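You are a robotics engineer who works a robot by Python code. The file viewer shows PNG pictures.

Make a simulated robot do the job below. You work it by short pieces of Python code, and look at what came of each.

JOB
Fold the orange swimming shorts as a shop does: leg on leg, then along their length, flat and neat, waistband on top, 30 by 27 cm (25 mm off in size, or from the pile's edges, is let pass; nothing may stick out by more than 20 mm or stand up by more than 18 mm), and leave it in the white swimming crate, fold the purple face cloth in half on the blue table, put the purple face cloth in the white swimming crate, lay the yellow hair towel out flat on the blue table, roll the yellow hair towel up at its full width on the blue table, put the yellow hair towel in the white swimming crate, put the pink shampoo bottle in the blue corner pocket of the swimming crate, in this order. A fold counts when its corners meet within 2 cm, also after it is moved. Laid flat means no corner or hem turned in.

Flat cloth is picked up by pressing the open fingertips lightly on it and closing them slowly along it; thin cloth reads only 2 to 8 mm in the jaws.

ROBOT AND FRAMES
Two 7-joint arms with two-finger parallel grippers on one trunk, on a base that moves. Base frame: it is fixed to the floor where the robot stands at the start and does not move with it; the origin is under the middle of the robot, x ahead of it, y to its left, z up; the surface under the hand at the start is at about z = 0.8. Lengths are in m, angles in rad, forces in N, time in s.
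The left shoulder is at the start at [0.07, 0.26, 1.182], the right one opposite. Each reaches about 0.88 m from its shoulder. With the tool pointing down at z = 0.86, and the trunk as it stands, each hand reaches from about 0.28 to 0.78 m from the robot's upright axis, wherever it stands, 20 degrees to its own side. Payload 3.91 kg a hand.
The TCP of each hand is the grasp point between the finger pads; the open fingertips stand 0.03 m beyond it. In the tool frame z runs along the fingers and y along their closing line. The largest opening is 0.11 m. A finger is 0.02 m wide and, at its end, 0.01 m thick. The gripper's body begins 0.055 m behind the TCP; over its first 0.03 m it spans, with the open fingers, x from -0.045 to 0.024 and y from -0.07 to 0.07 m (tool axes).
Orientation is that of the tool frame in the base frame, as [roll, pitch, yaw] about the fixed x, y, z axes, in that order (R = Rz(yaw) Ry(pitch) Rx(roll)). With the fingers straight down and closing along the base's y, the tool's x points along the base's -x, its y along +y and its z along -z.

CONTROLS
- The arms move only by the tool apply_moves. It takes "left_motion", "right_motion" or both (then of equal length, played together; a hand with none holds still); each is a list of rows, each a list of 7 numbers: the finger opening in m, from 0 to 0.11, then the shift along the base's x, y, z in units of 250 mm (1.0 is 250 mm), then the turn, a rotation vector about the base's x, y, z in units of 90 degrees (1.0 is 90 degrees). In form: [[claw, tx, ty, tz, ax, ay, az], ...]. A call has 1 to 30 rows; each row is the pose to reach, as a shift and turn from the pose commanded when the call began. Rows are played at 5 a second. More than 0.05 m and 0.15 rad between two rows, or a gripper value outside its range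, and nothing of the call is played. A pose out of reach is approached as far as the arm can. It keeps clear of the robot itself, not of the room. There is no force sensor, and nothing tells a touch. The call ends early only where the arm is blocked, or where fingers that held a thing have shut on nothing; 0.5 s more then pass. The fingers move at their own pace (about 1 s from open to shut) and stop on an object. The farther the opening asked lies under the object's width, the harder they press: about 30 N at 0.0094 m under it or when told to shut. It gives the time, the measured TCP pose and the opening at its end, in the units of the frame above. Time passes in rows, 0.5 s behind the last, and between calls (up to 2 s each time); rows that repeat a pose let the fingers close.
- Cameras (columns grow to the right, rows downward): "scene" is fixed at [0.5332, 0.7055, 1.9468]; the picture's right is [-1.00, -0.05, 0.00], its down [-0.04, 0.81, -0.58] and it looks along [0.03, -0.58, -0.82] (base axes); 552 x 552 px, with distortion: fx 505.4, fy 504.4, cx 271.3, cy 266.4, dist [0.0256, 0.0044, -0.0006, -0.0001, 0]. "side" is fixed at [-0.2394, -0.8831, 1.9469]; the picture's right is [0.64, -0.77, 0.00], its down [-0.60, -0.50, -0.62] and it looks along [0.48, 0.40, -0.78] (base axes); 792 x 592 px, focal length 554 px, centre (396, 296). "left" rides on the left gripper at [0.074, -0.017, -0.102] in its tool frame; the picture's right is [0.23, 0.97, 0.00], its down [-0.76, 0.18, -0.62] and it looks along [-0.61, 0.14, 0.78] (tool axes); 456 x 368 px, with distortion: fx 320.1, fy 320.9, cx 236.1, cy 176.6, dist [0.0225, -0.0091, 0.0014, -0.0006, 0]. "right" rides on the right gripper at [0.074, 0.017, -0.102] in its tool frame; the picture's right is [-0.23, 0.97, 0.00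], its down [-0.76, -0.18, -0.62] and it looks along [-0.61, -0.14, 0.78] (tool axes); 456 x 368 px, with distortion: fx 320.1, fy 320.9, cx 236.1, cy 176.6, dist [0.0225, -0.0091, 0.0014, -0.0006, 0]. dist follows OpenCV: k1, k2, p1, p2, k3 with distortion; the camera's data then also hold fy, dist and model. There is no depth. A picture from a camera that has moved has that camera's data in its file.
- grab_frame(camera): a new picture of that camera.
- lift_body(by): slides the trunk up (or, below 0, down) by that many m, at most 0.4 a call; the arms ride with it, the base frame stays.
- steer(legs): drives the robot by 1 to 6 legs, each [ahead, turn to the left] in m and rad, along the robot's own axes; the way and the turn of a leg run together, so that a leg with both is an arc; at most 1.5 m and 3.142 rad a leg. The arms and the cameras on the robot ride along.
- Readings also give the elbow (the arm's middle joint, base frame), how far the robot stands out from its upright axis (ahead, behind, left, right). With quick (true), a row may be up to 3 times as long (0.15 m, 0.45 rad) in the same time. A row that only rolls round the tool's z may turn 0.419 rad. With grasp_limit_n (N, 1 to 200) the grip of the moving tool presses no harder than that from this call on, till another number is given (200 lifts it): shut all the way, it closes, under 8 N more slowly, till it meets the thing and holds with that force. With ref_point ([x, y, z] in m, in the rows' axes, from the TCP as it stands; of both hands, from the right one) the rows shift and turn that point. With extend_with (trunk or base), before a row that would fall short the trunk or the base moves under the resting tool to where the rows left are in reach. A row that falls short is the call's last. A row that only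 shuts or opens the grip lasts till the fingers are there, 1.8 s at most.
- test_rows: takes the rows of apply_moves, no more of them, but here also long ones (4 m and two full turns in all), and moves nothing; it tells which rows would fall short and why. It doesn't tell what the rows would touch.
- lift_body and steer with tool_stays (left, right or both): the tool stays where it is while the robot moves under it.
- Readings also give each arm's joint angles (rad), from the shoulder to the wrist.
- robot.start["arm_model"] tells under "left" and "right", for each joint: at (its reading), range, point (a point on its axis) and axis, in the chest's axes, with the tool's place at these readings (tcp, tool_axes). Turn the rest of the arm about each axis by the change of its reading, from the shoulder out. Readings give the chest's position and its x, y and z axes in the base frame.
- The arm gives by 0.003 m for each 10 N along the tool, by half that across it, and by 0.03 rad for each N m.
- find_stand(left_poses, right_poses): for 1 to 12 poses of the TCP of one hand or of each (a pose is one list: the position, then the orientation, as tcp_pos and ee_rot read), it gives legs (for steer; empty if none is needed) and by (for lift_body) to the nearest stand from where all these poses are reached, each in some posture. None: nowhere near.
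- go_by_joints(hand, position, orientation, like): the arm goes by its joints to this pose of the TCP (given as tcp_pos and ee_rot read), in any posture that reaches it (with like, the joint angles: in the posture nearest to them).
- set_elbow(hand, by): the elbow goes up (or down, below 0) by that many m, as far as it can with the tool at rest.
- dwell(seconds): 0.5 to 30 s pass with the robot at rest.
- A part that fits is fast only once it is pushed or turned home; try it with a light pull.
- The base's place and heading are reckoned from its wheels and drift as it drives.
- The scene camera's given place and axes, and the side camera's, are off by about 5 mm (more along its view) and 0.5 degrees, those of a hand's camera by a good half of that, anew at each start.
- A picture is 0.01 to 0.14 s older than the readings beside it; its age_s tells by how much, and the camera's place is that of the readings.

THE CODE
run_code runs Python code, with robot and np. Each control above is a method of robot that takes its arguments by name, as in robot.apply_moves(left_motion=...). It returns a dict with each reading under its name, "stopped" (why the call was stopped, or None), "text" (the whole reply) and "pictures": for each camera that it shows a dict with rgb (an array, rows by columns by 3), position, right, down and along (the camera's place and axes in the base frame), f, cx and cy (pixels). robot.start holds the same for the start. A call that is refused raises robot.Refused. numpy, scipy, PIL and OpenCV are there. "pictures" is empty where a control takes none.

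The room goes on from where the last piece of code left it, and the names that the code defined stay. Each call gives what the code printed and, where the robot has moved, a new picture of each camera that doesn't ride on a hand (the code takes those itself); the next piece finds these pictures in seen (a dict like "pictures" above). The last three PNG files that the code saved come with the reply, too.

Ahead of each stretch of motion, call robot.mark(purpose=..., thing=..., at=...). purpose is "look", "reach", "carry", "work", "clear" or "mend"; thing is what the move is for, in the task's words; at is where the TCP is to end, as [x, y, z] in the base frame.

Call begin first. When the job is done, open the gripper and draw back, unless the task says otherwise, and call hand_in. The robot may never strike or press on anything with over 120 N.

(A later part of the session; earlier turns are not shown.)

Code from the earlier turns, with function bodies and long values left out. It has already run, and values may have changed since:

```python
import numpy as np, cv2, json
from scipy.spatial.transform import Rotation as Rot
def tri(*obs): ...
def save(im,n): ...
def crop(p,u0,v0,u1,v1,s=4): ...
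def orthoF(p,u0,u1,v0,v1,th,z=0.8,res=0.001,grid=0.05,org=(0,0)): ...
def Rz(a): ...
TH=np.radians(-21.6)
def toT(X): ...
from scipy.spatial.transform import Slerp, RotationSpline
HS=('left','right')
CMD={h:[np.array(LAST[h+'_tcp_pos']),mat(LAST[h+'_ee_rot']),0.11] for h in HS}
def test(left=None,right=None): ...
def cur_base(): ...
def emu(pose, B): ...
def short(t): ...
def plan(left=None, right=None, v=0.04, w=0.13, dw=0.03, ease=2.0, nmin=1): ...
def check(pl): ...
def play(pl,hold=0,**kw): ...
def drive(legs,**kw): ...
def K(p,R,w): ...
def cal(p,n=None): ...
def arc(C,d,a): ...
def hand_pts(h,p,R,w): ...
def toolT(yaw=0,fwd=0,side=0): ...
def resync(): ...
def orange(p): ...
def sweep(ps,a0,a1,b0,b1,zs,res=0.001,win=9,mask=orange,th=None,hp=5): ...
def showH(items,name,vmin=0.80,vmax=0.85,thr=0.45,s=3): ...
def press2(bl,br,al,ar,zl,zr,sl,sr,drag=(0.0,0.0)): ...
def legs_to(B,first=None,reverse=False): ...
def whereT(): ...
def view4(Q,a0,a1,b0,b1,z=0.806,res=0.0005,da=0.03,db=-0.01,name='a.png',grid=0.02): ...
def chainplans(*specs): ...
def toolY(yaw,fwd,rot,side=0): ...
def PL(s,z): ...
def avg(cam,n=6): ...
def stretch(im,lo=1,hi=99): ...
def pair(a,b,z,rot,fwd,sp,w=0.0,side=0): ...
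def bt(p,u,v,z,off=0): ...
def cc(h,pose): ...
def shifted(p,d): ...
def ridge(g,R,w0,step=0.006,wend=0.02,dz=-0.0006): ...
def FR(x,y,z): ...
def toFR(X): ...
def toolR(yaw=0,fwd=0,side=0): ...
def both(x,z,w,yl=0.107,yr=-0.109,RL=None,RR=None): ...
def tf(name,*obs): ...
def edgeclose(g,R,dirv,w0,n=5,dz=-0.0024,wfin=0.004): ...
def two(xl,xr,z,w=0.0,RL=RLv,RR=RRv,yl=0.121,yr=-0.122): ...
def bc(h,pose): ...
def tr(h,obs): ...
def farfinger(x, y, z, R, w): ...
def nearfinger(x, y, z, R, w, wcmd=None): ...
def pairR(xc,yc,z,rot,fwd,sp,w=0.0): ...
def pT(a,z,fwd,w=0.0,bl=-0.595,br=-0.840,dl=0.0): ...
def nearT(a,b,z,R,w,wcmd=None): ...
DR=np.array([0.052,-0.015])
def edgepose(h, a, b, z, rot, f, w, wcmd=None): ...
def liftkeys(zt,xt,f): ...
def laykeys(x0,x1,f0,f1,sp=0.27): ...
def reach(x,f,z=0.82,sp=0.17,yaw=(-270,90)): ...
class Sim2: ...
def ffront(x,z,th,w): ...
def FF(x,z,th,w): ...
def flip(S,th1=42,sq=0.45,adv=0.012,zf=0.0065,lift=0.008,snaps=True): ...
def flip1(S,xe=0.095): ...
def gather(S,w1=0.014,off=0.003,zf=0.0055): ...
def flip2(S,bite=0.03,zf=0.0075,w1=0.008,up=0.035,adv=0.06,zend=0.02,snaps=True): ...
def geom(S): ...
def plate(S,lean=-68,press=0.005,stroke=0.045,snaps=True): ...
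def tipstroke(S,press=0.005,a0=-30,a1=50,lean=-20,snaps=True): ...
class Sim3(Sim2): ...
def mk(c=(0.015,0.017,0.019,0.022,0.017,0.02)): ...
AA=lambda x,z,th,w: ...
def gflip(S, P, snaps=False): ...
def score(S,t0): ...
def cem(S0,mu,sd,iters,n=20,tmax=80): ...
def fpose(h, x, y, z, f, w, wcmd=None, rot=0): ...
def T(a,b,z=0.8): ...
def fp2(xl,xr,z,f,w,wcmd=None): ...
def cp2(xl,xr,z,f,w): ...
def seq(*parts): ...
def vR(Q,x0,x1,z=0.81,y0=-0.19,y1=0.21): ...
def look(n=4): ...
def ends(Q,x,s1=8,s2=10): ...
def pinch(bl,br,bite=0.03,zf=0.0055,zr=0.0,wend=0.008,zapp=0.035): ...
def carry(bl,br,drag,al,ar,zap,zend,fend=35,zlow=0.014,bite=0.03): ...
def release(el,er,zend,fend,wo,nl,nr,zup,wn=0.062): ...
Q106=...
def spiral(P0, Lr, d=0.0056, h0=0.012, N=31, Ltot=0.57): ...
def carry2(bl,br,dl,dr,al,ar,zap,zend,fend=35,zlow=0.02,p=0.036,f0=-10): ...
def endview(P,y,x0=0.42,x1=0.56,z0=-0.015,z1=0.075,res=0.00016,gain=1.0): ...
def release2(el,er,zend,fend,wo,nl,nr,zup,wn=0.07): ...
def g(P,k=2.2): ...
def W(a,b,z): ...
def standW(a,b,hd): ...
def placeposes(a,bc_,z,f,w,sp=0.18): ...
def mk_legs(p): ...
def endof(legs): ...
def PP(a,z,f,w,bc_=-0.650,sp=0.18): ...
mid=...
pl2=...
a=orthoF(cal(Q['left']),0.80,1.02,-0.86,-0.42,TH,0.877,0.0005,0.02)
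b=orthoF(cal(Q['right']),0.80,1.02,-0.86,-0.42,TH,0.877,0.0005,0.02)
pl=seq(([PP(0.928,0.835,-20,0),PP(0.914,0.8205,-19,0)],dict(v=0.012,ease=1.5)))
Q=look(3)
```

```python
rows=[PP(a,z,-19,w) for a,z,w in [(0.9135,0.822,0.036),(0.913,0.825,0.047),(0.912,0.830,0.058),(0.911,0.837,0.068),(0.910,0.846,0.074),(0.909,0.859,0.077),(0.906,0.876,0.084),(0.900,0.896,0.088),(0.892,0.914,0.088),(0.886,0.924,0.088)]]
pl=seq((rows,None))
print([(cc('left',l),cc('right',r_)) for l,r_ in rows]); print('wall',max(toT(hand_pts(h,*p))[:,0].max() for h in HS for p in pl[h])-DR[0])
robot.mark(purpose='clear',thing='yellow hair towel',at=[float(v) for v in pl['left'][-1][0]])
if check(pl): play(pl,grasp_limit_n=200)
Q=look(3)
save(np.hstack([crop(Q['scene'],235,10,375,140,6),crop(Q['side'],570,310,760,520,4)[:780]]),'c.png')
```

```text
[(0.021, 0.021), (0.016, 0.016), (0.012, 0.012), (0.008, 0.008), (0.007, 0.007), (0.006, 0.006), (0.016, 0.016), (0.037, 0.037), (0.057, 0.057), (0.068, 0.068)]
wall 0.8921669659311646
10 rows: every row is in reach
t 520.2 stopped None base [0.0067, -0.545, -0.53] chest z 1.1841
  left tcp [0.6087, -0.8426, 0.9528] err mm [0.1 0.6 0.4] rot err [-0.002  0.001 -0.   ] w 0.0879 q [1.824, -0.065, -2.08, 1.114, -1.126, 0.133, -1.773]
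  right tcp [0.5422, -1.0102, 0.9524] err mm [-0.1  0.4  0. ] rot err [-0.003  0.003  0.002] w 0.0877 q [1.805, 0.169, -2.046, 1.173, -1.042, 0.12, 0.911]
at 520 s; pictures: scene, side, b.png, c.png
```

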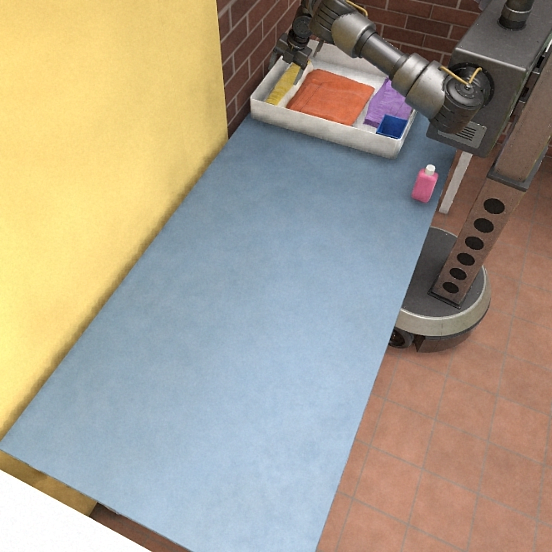

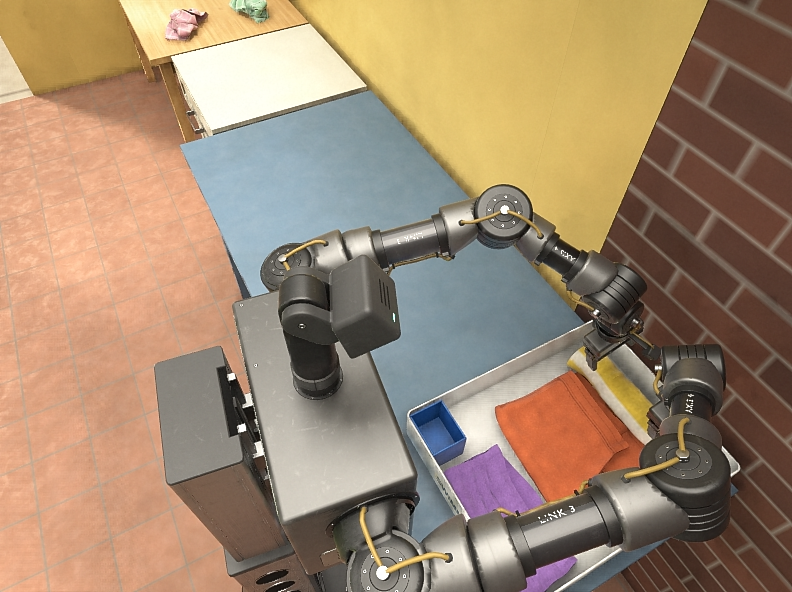

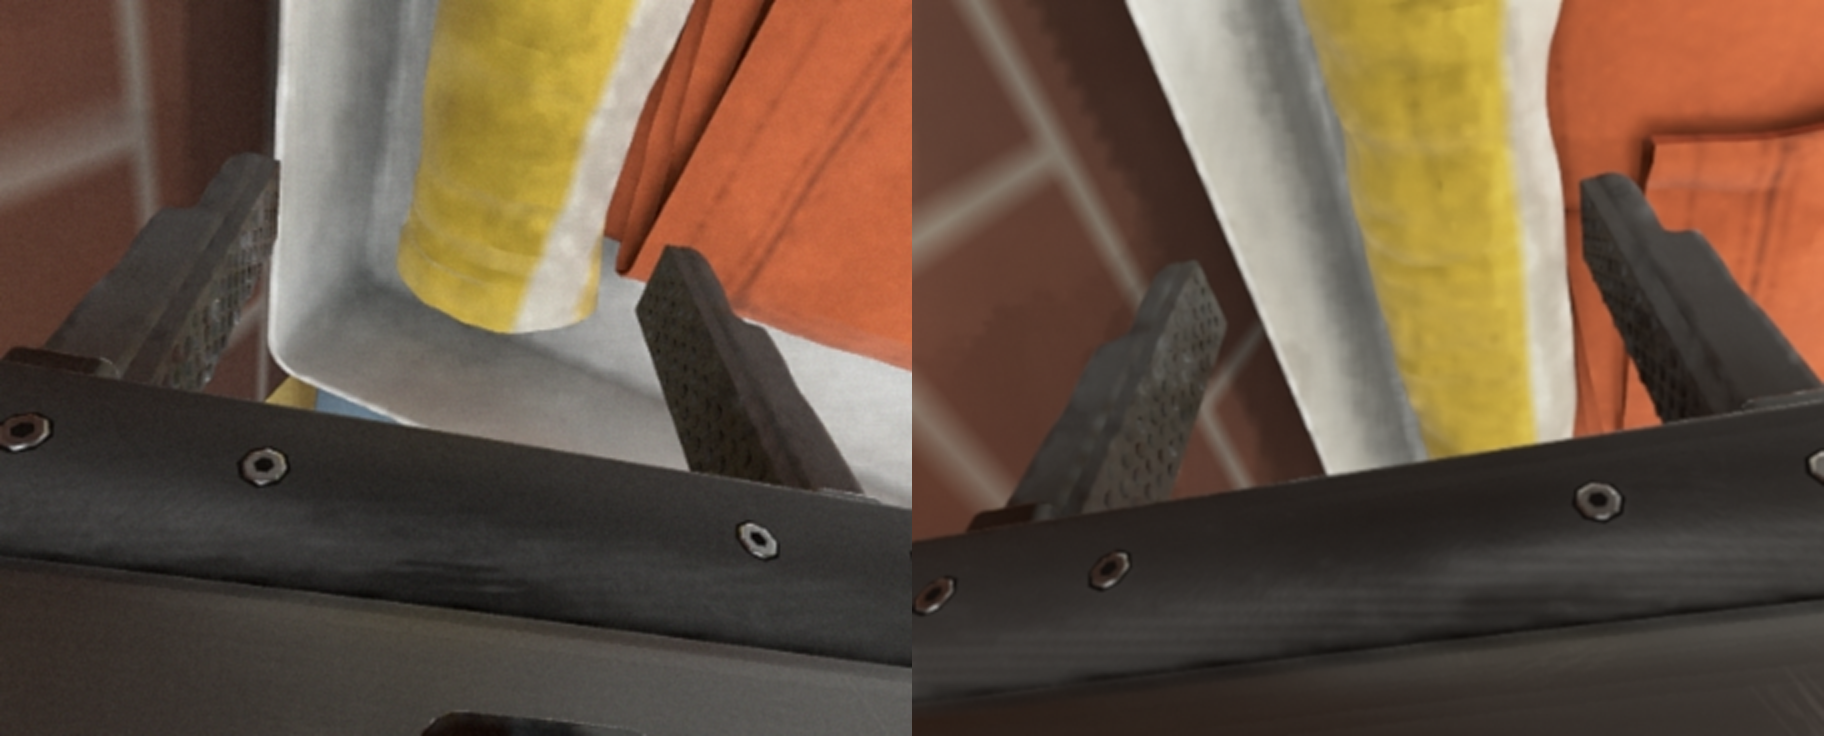

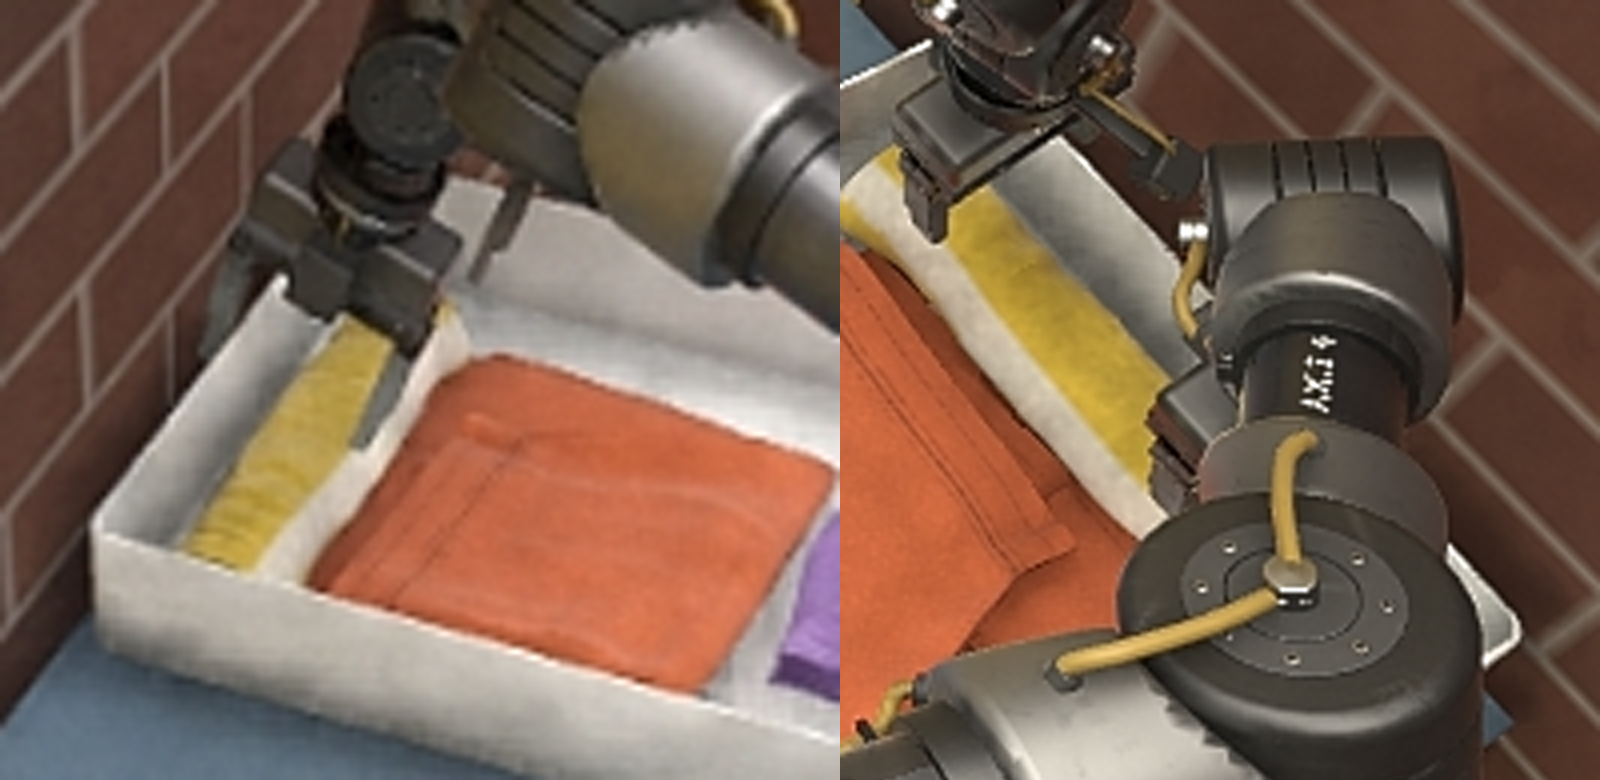

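```python
a=orthoF(cal(Q['left']),0.80,1.02,-0.86,-0.42,TH,0.877,0.0005,0.02); b=orthoF(cal(Q['right']),0.80,1.02,-0.86,-0.42,TH,0.877,0.0005,0.02)
a2=orthoF(cal(Q['left']),0.80,1.02,-0.86,-0.42,TH,0.836,0.0005,0.02); b2=orthoF(cal(Q['right']),0.80,1.02,-0.86,-0.42,TH,0.836,0.0005,0.02)
save(np.vstack([np.hstack([a,b]),np.hstack([a2,b2])]),'a.png')
Pc2=avg('scene',10); Pso=Q106['side']
save(np.hstack([crop(Pc2,400,155,450,210,16),crop(Pso,304,365,354,420,16)]),'c.png')
```

```text
at 520 s; pictures: a.png, c.png
```

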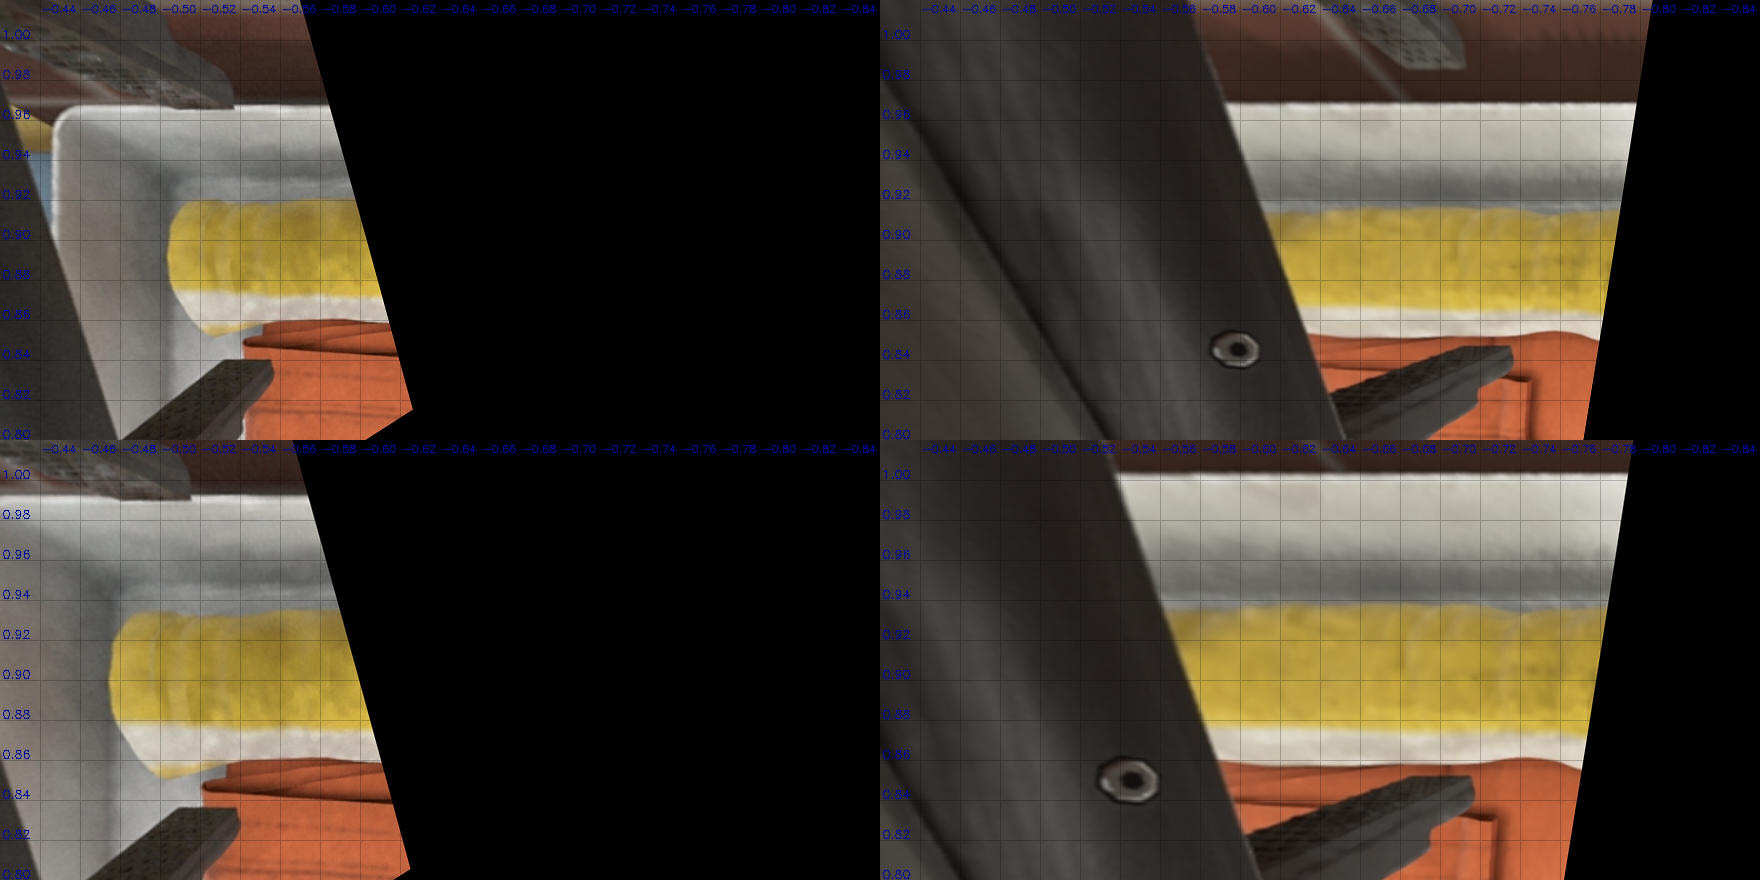

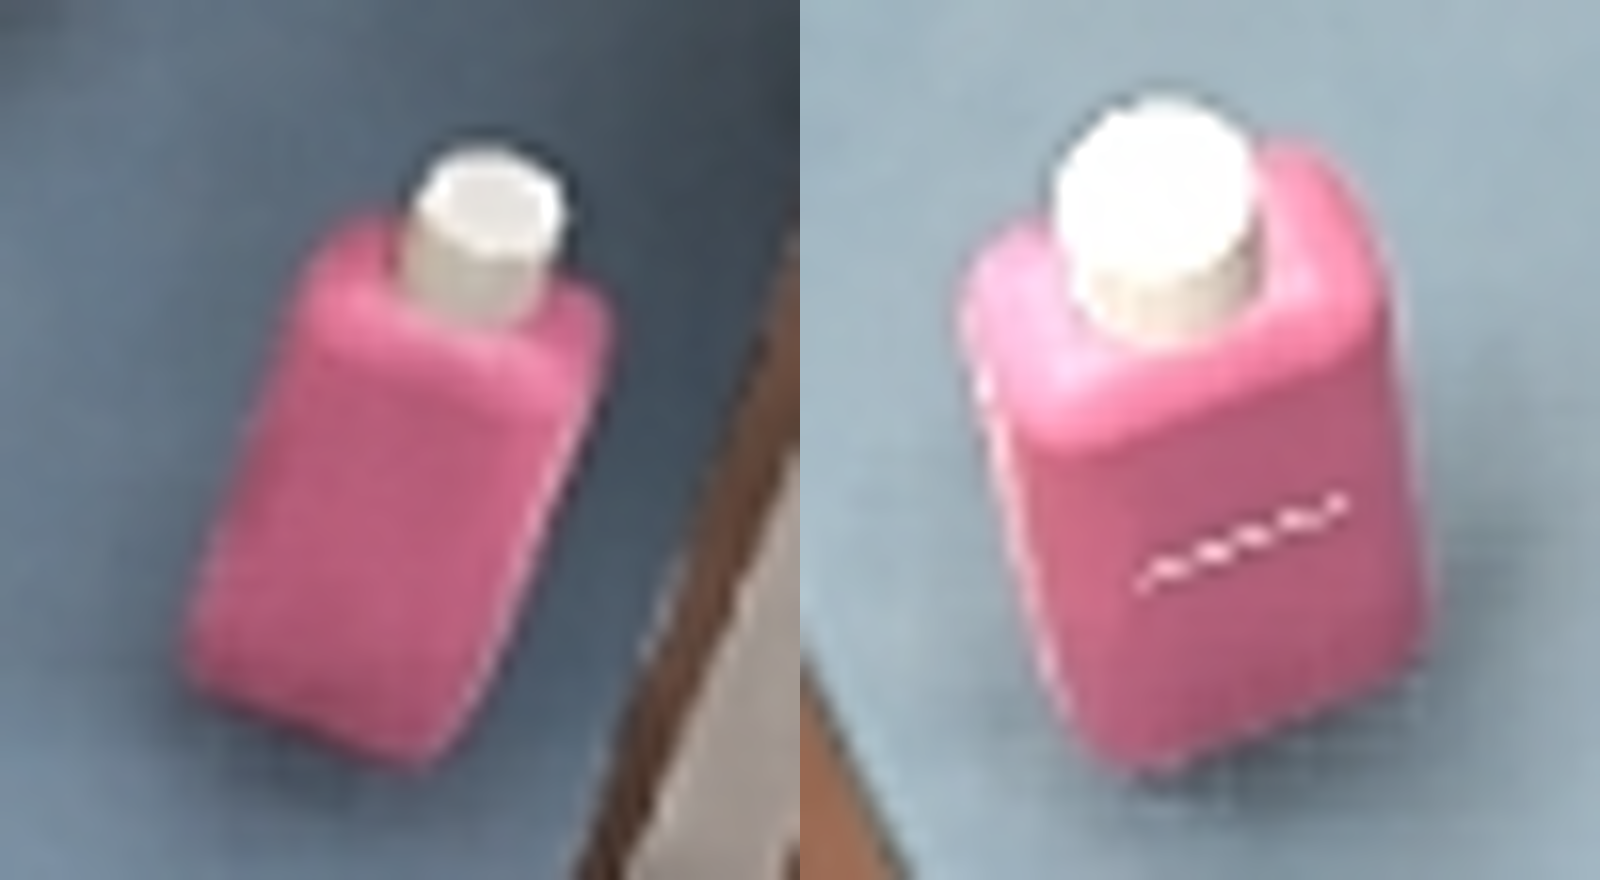

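```python
sc=lambda u,v:(400+u/16-0.5,155+v/16-0.5); sd=lambda u,v:(304+(u-800)/16-0.5,365+v/16-0.5)
X,e=tri((Pc2,sc(490,203)),(Pso,sd(1155,190))); print('cap top',toT(X),e)
ims=[]
for z in (0.803,0.893,0.925):
    ims.append(np.vstack([orthoF(P_,0.20,0.32,-0.38,-0.26,TH,z,0.00025,0.01) for P_ in (Pc2,Pso)]))
save(np.hstack(ims),'a.png')
ims=[]
for z in (0.810,0.876):
    ims.append(np.vstack([orthoF(P_,0.36,0.50,-0.60,-0.42,TH,z,0.0003,0.01) for P_ in (Pc2,Pso)]))
save(np.hstack(ims),'b.png')
```

```text
cap top [ 0.26  -0.314  0.923] [0.004594799995190863, 0.004594799995190983]
at 520 s; pictures: a.png, b.png
```

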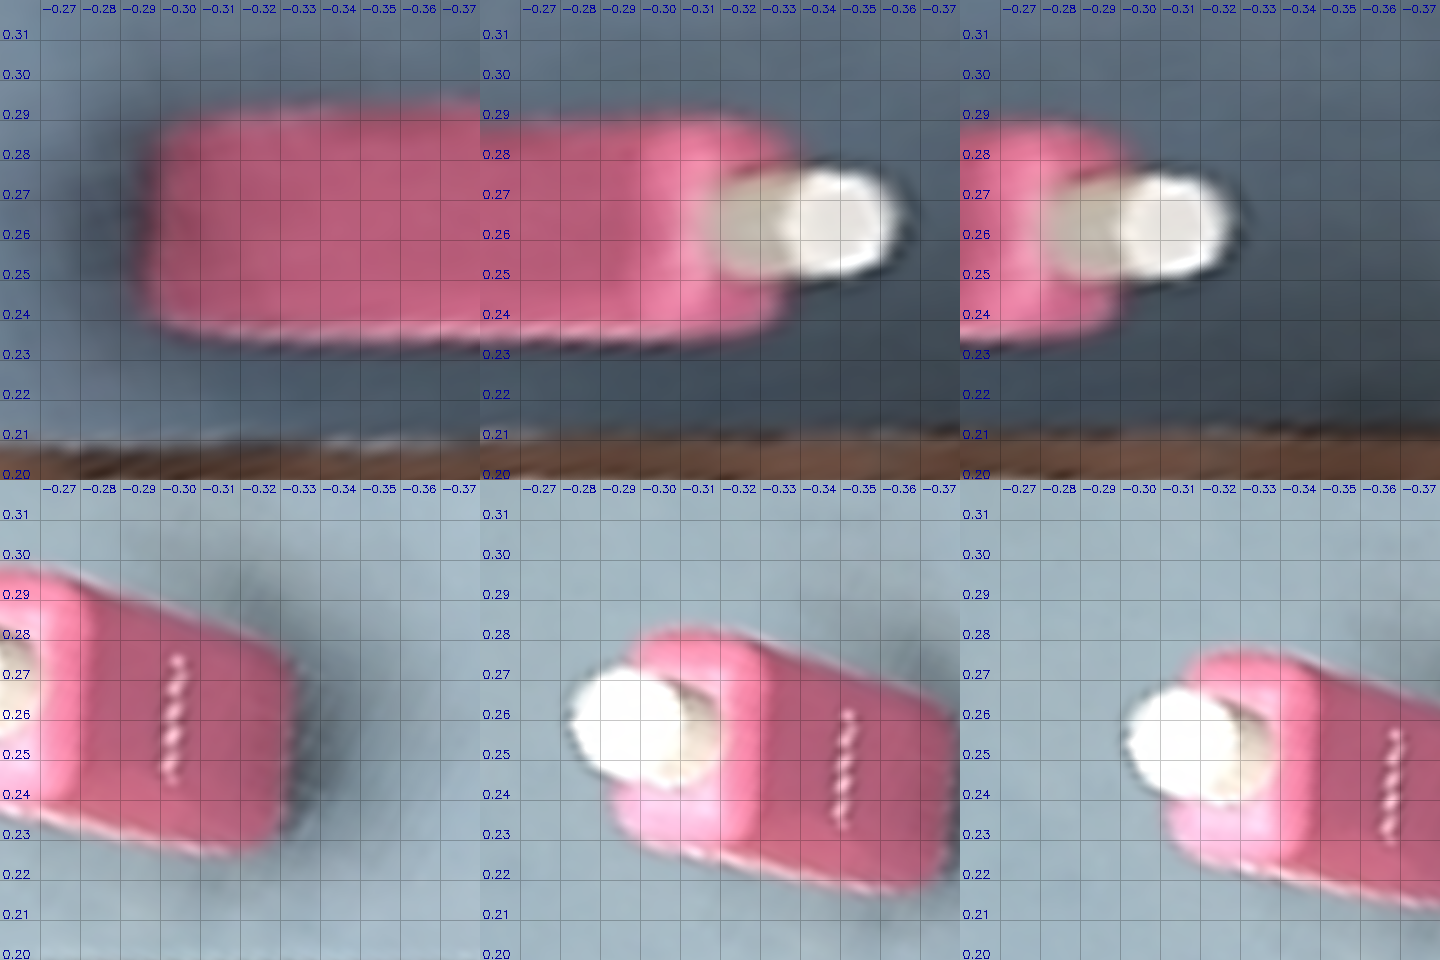

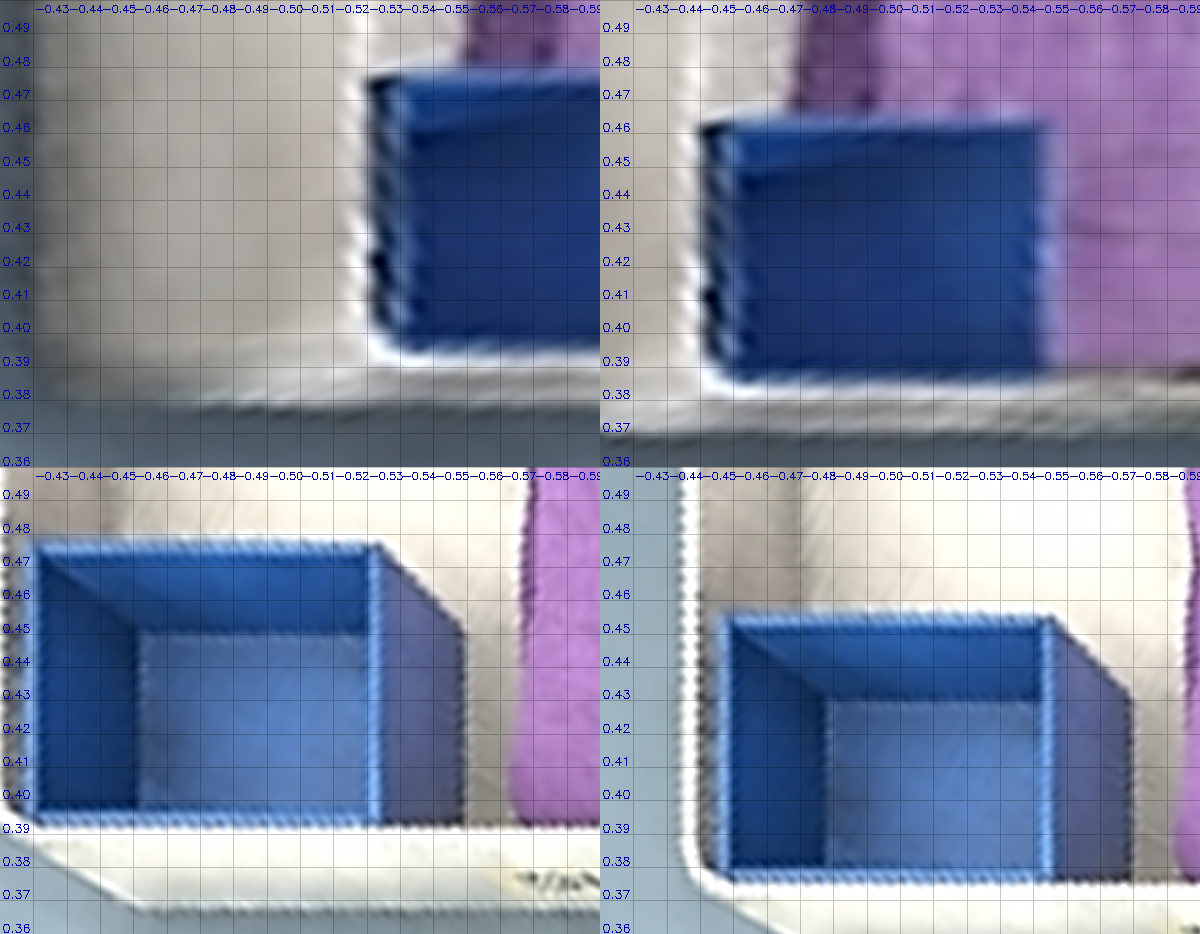

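```python
C=cur_base()
for back_ in (0.22,0.26,0.30):
    B=tuple(arc(C,-back_,0))
    for yaw in (-276,-186):
        ks=[K(W(0.40,-0.40,0.985),toolT((yaw-270)/2,-8),0.09),K(W(0.259,-0.315,0.965),toolT(yaw,0),0.09),K(W(0.259,-0.315,0.872),toolT(yaw,0),0.09),K(W(0.27,-0.33,0.975),toolT(yaw,0),0.05),K(W(0.42,-0.506,0.975),toolT(yaw+6,0),0.05),K(W(0.42,-0.506,0.88),toolT(yaw+6,0),0.05)]
        print(back_,yaw,short(test(left=[emu(k,B) for k in ks])['text'])[:300])
save(np.hstack([orthoF(Pso,-0.7,0.3,-1.1,0.1,TH,0.0,0.0014,0.1),orthoF(Pc2,-0.7,0.3,-1.1,0.1,TH,0.0,0.0014,0.1)]),'a.png')
```

```text
0.22 -276 left hand would fall short: row 2, 3, 4 (row 2: joint 4 at its end ; short by 0.047 m and 0.035 rad; another posture of the arm reaches the last pose)
0.22 -186 left hand would fall short: row 2, 3, 4 (row 2: joint 4 at its end ; short by 0.049 m and 0.227 rad; another posture of the arm reaches the last pose)
0.26 -276 every row is in reach
0.26 -186 every row is in reach
0.3 -276 every row is in reach
0.3 -186 every row is in reach
at 520 s; pictures: scene, side, a.png
```

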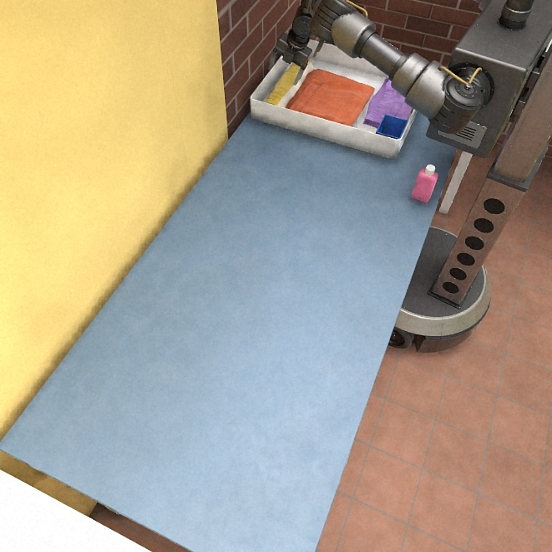

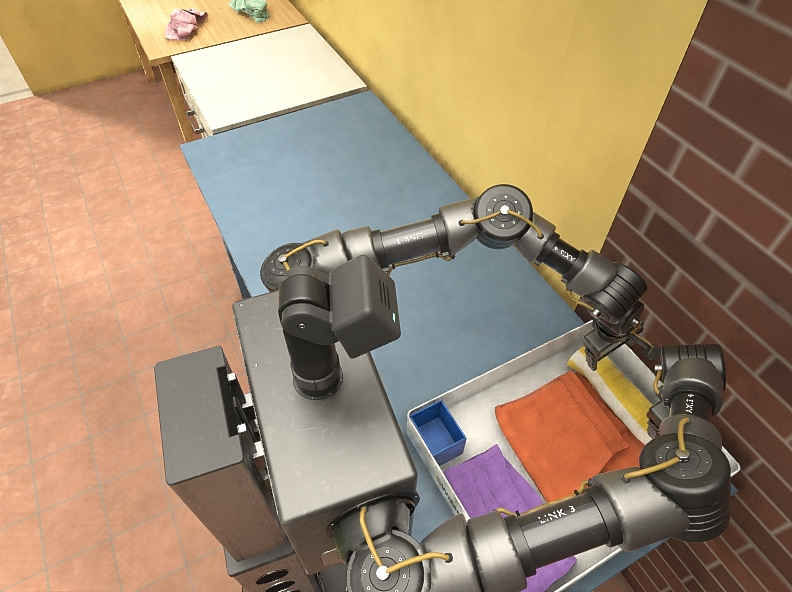

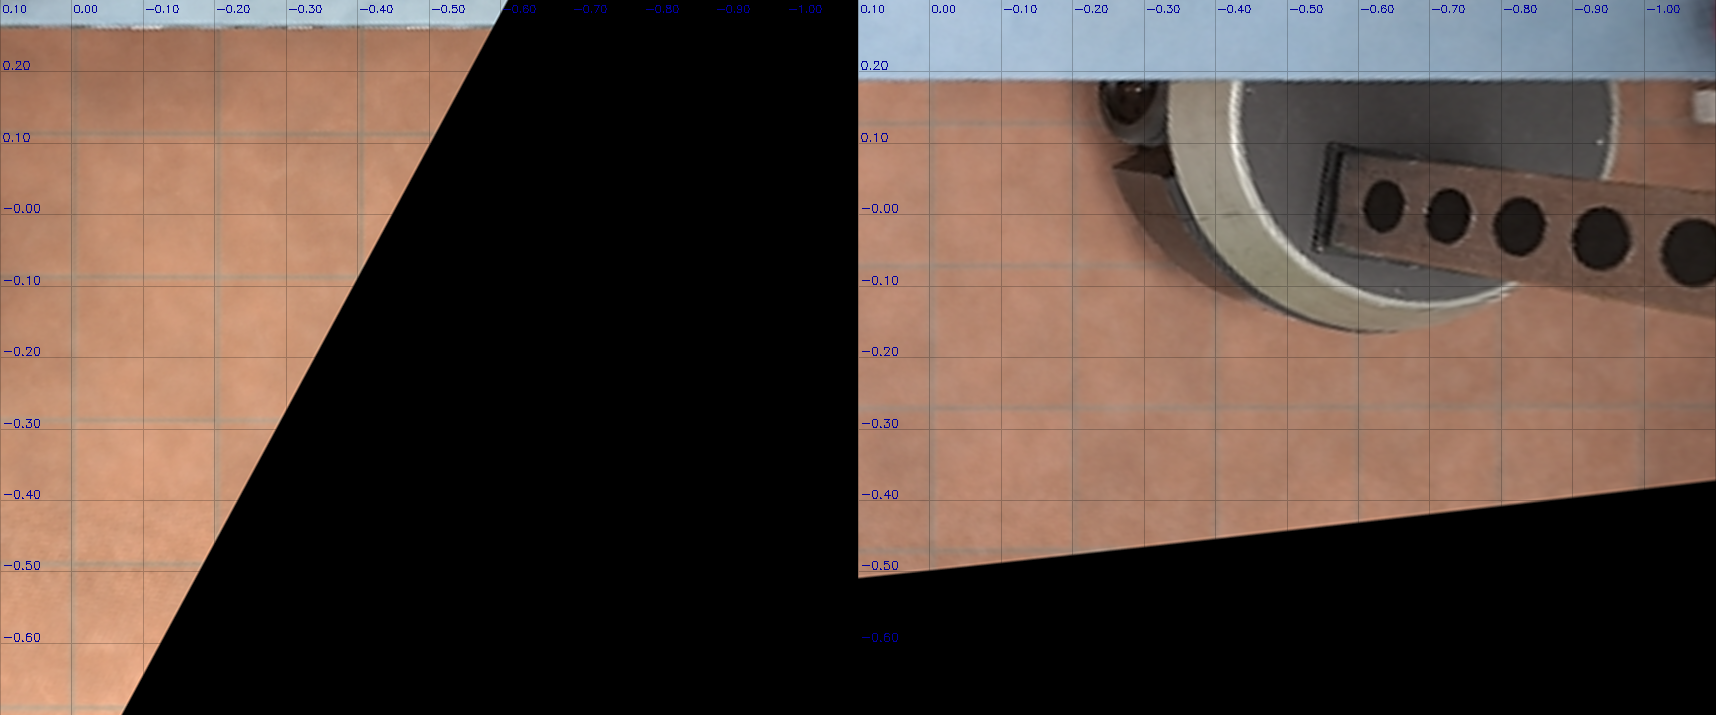

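```python
robot.mark(purpose='reach',thing='pink shampoo bottle',at=[float(v) for v in W(0.259,-0.315,0.902)])
r=drive([[-0.275,0]]); whereT()
Q=look(3)
a=orthoF(cal(Q['left']),0.40,0.80,-0.86,-0.36,TH,0.877,0.0006,0.02); b=orthoF(cal(Q['right']),0.40,0.80,-0.86,-0.36,TH,0.812,0.0006,0.02)
save(np.hstack([a,b]),'a.png')
```

```text
t 522.9 stopped None base [-0.2364, -0.4085, -0.53] chest z 1.1841
  left tcp [0.3667, -0.7059, 0.9518] err mm [0. 0. 0.] rot err [0. 0. 0.] w 0.0879 q [1.824, -0.065, -2.08, 1.112, -1.126, 0.133, -1.773]
  right tcp [0.2998, -0.8729, 0.9518] err mm [0. 0. 0.] rot err [0. 0. 0.] w 0.0877 q [1.805, 0.166, -2.046, 1.169, -1.042, 0.122, 0.911]
base in table frame [-0.069 -0.467] -8.8
at 523 s; pictures: scene, side, b.png, a.png
```

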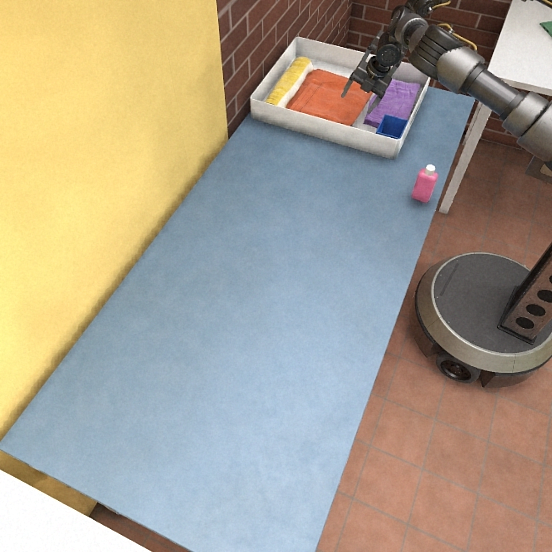

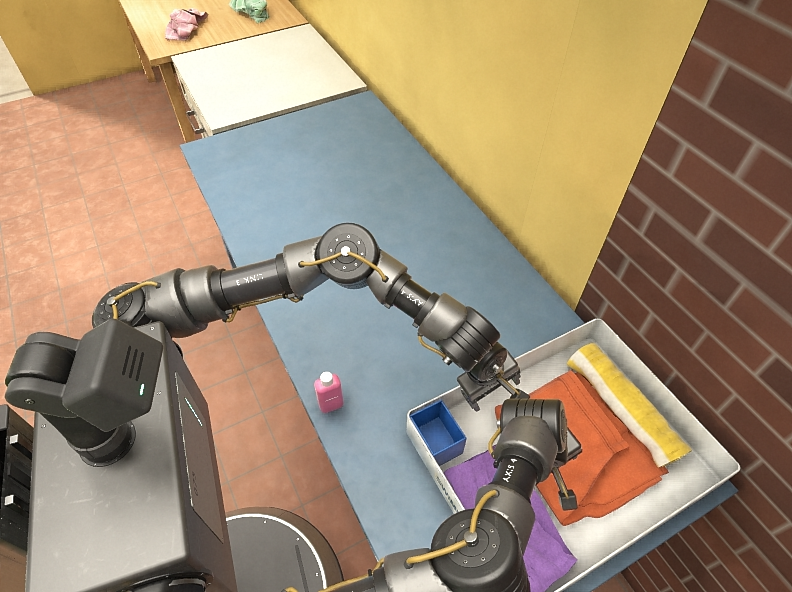

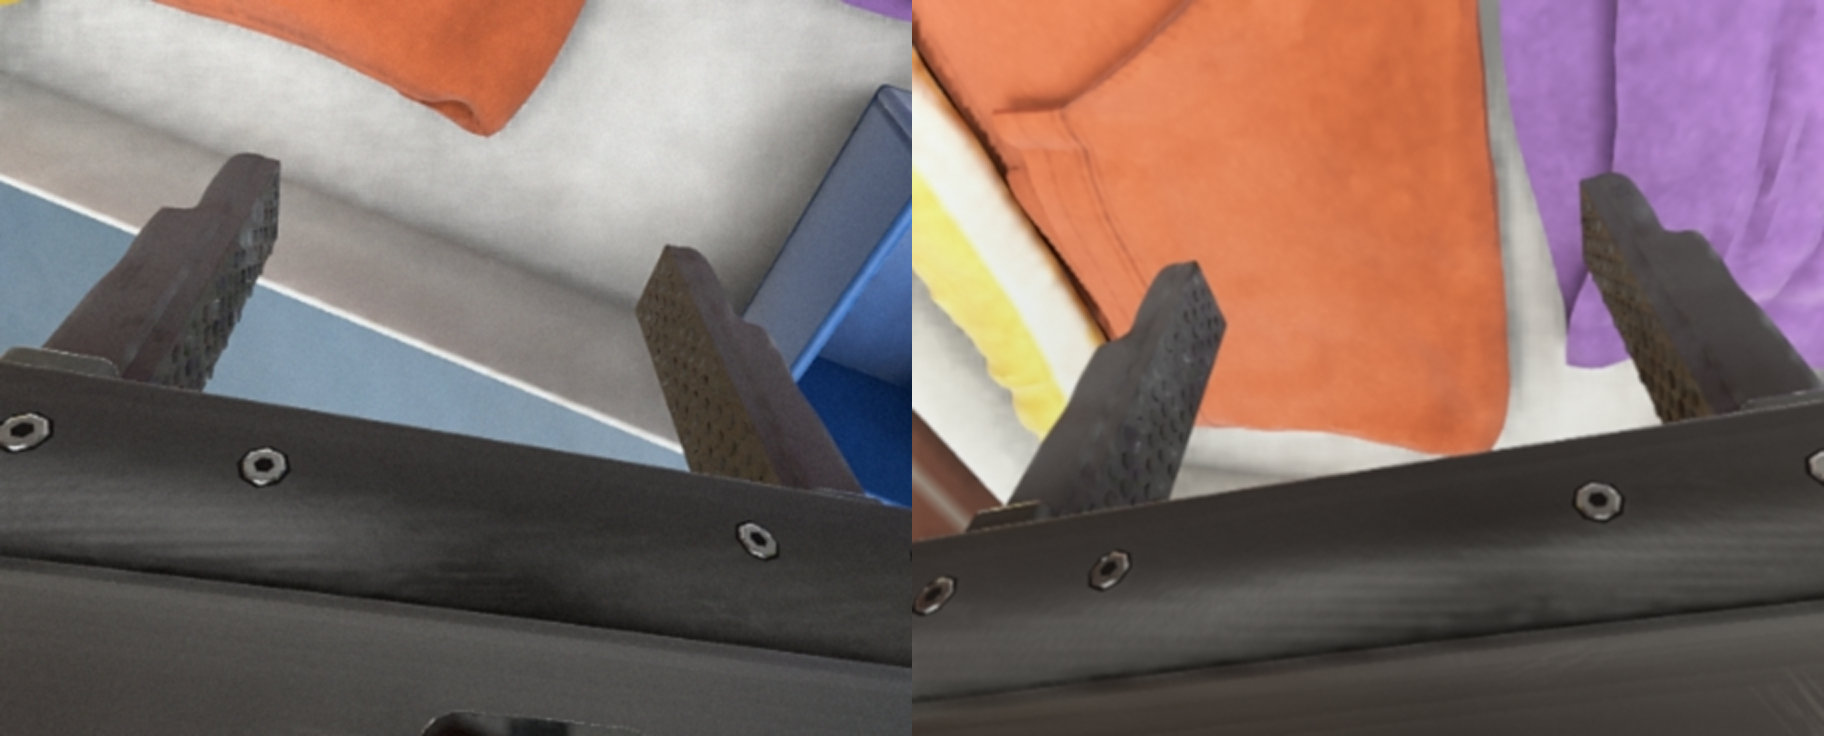

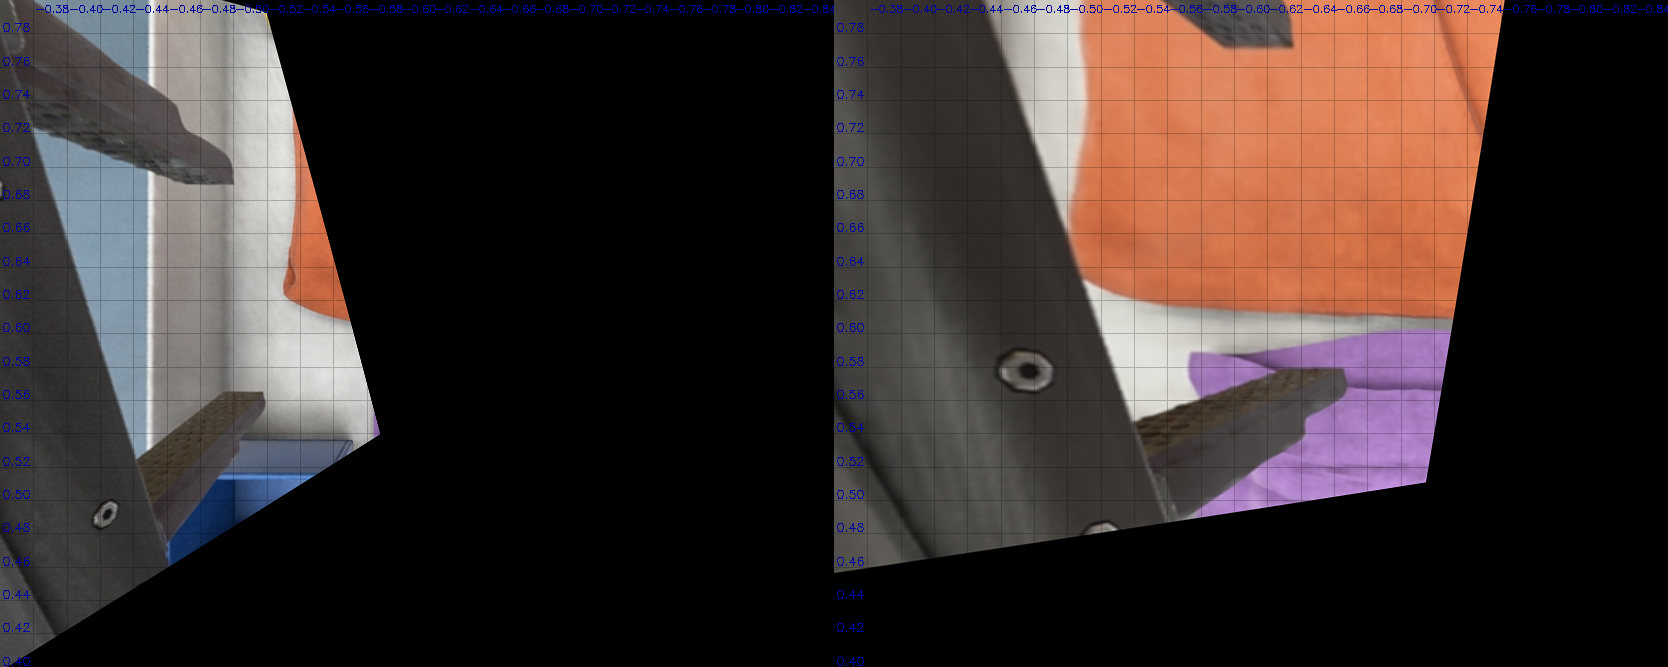

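```python
DR[:]=(0.059,-0.002)
L=[K(W(0.42,-0.43,0.972),toolT(-273,-10),0.09),K(W(0.259,-0.315,0.962),toolT(-276,0),0.092)]
Rr=[K(FR(0.56,-0.17,0.975),toolR(95,-14),0.088),K(FR(0.40,-0.25,1.0),toolR(90,-6),0.088)]
pl=plan(L,Rr,v=0.04,ease=2)
BOT=W(0.259,-0.315,0.8)
print([(cc('left',l),bc('left',l),cc('right',r_)) for l,r_ in zip(pl['left'],pl['right'])])
robot.mark(purpose='reach',thing='pink shampoo bottle',at=[float(v) for v in W(0.259,-0.315,0.902)])
if check(pl): play(pl)
Q=look(3)
ims=[orthoF(cal(Q['left']),0.25,0.39,-0.39,-0.25,TH,z,0.00025,0.01) for z in (0.803,0.895,0.924)]
save(np.hstack(ims),'a.png')
save(np.hstack([crop(Q['side'],555,325,735,495,5),crop(Q['scene'],245,30,415,200,5)]),'c.png')
```

```text
[(0.045, 0.221, 0.103), (0.047, 0.202, 0.088), (0.064, 0.178, 0.071), (0.077, 0.158, 0.072), (0.085, 0.126, 0.087), (0.098, 0.089, 0.107), (0.109, 0.056, 0.118), (0.119, 0.039, 0.127), (0.134, 0.038, 0.141), (0.151, 0.036, 0.154), (0.158, 0.038, 0.159)]
11 rows: every row is in reach
t 525.5 stopped None base [-0.2364, -0.4085, -0.53] chest z 1.1847
  left tcp [0.1785, -0.4105, 0.9928] err mm [-0.5  1.3  0.8] rot err [-0.003 -0.006 -0.001] w 0.0909 q [2.066, 0.539, -1.909, 2.492, -1.196, 0.192, -1.175]
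  right tcp [-0.0213, -0.8245, 1.0301] err mm [-0.9  0.3  0.3] rot err [-0.004 -0.003  0.003] w 0.0877 q [2.227, 0.677, -2.011, 2.433, -1.203, 0.213, 1.698]
at 526 s; pictures: scene, side, b.png, a.png, c.png
```

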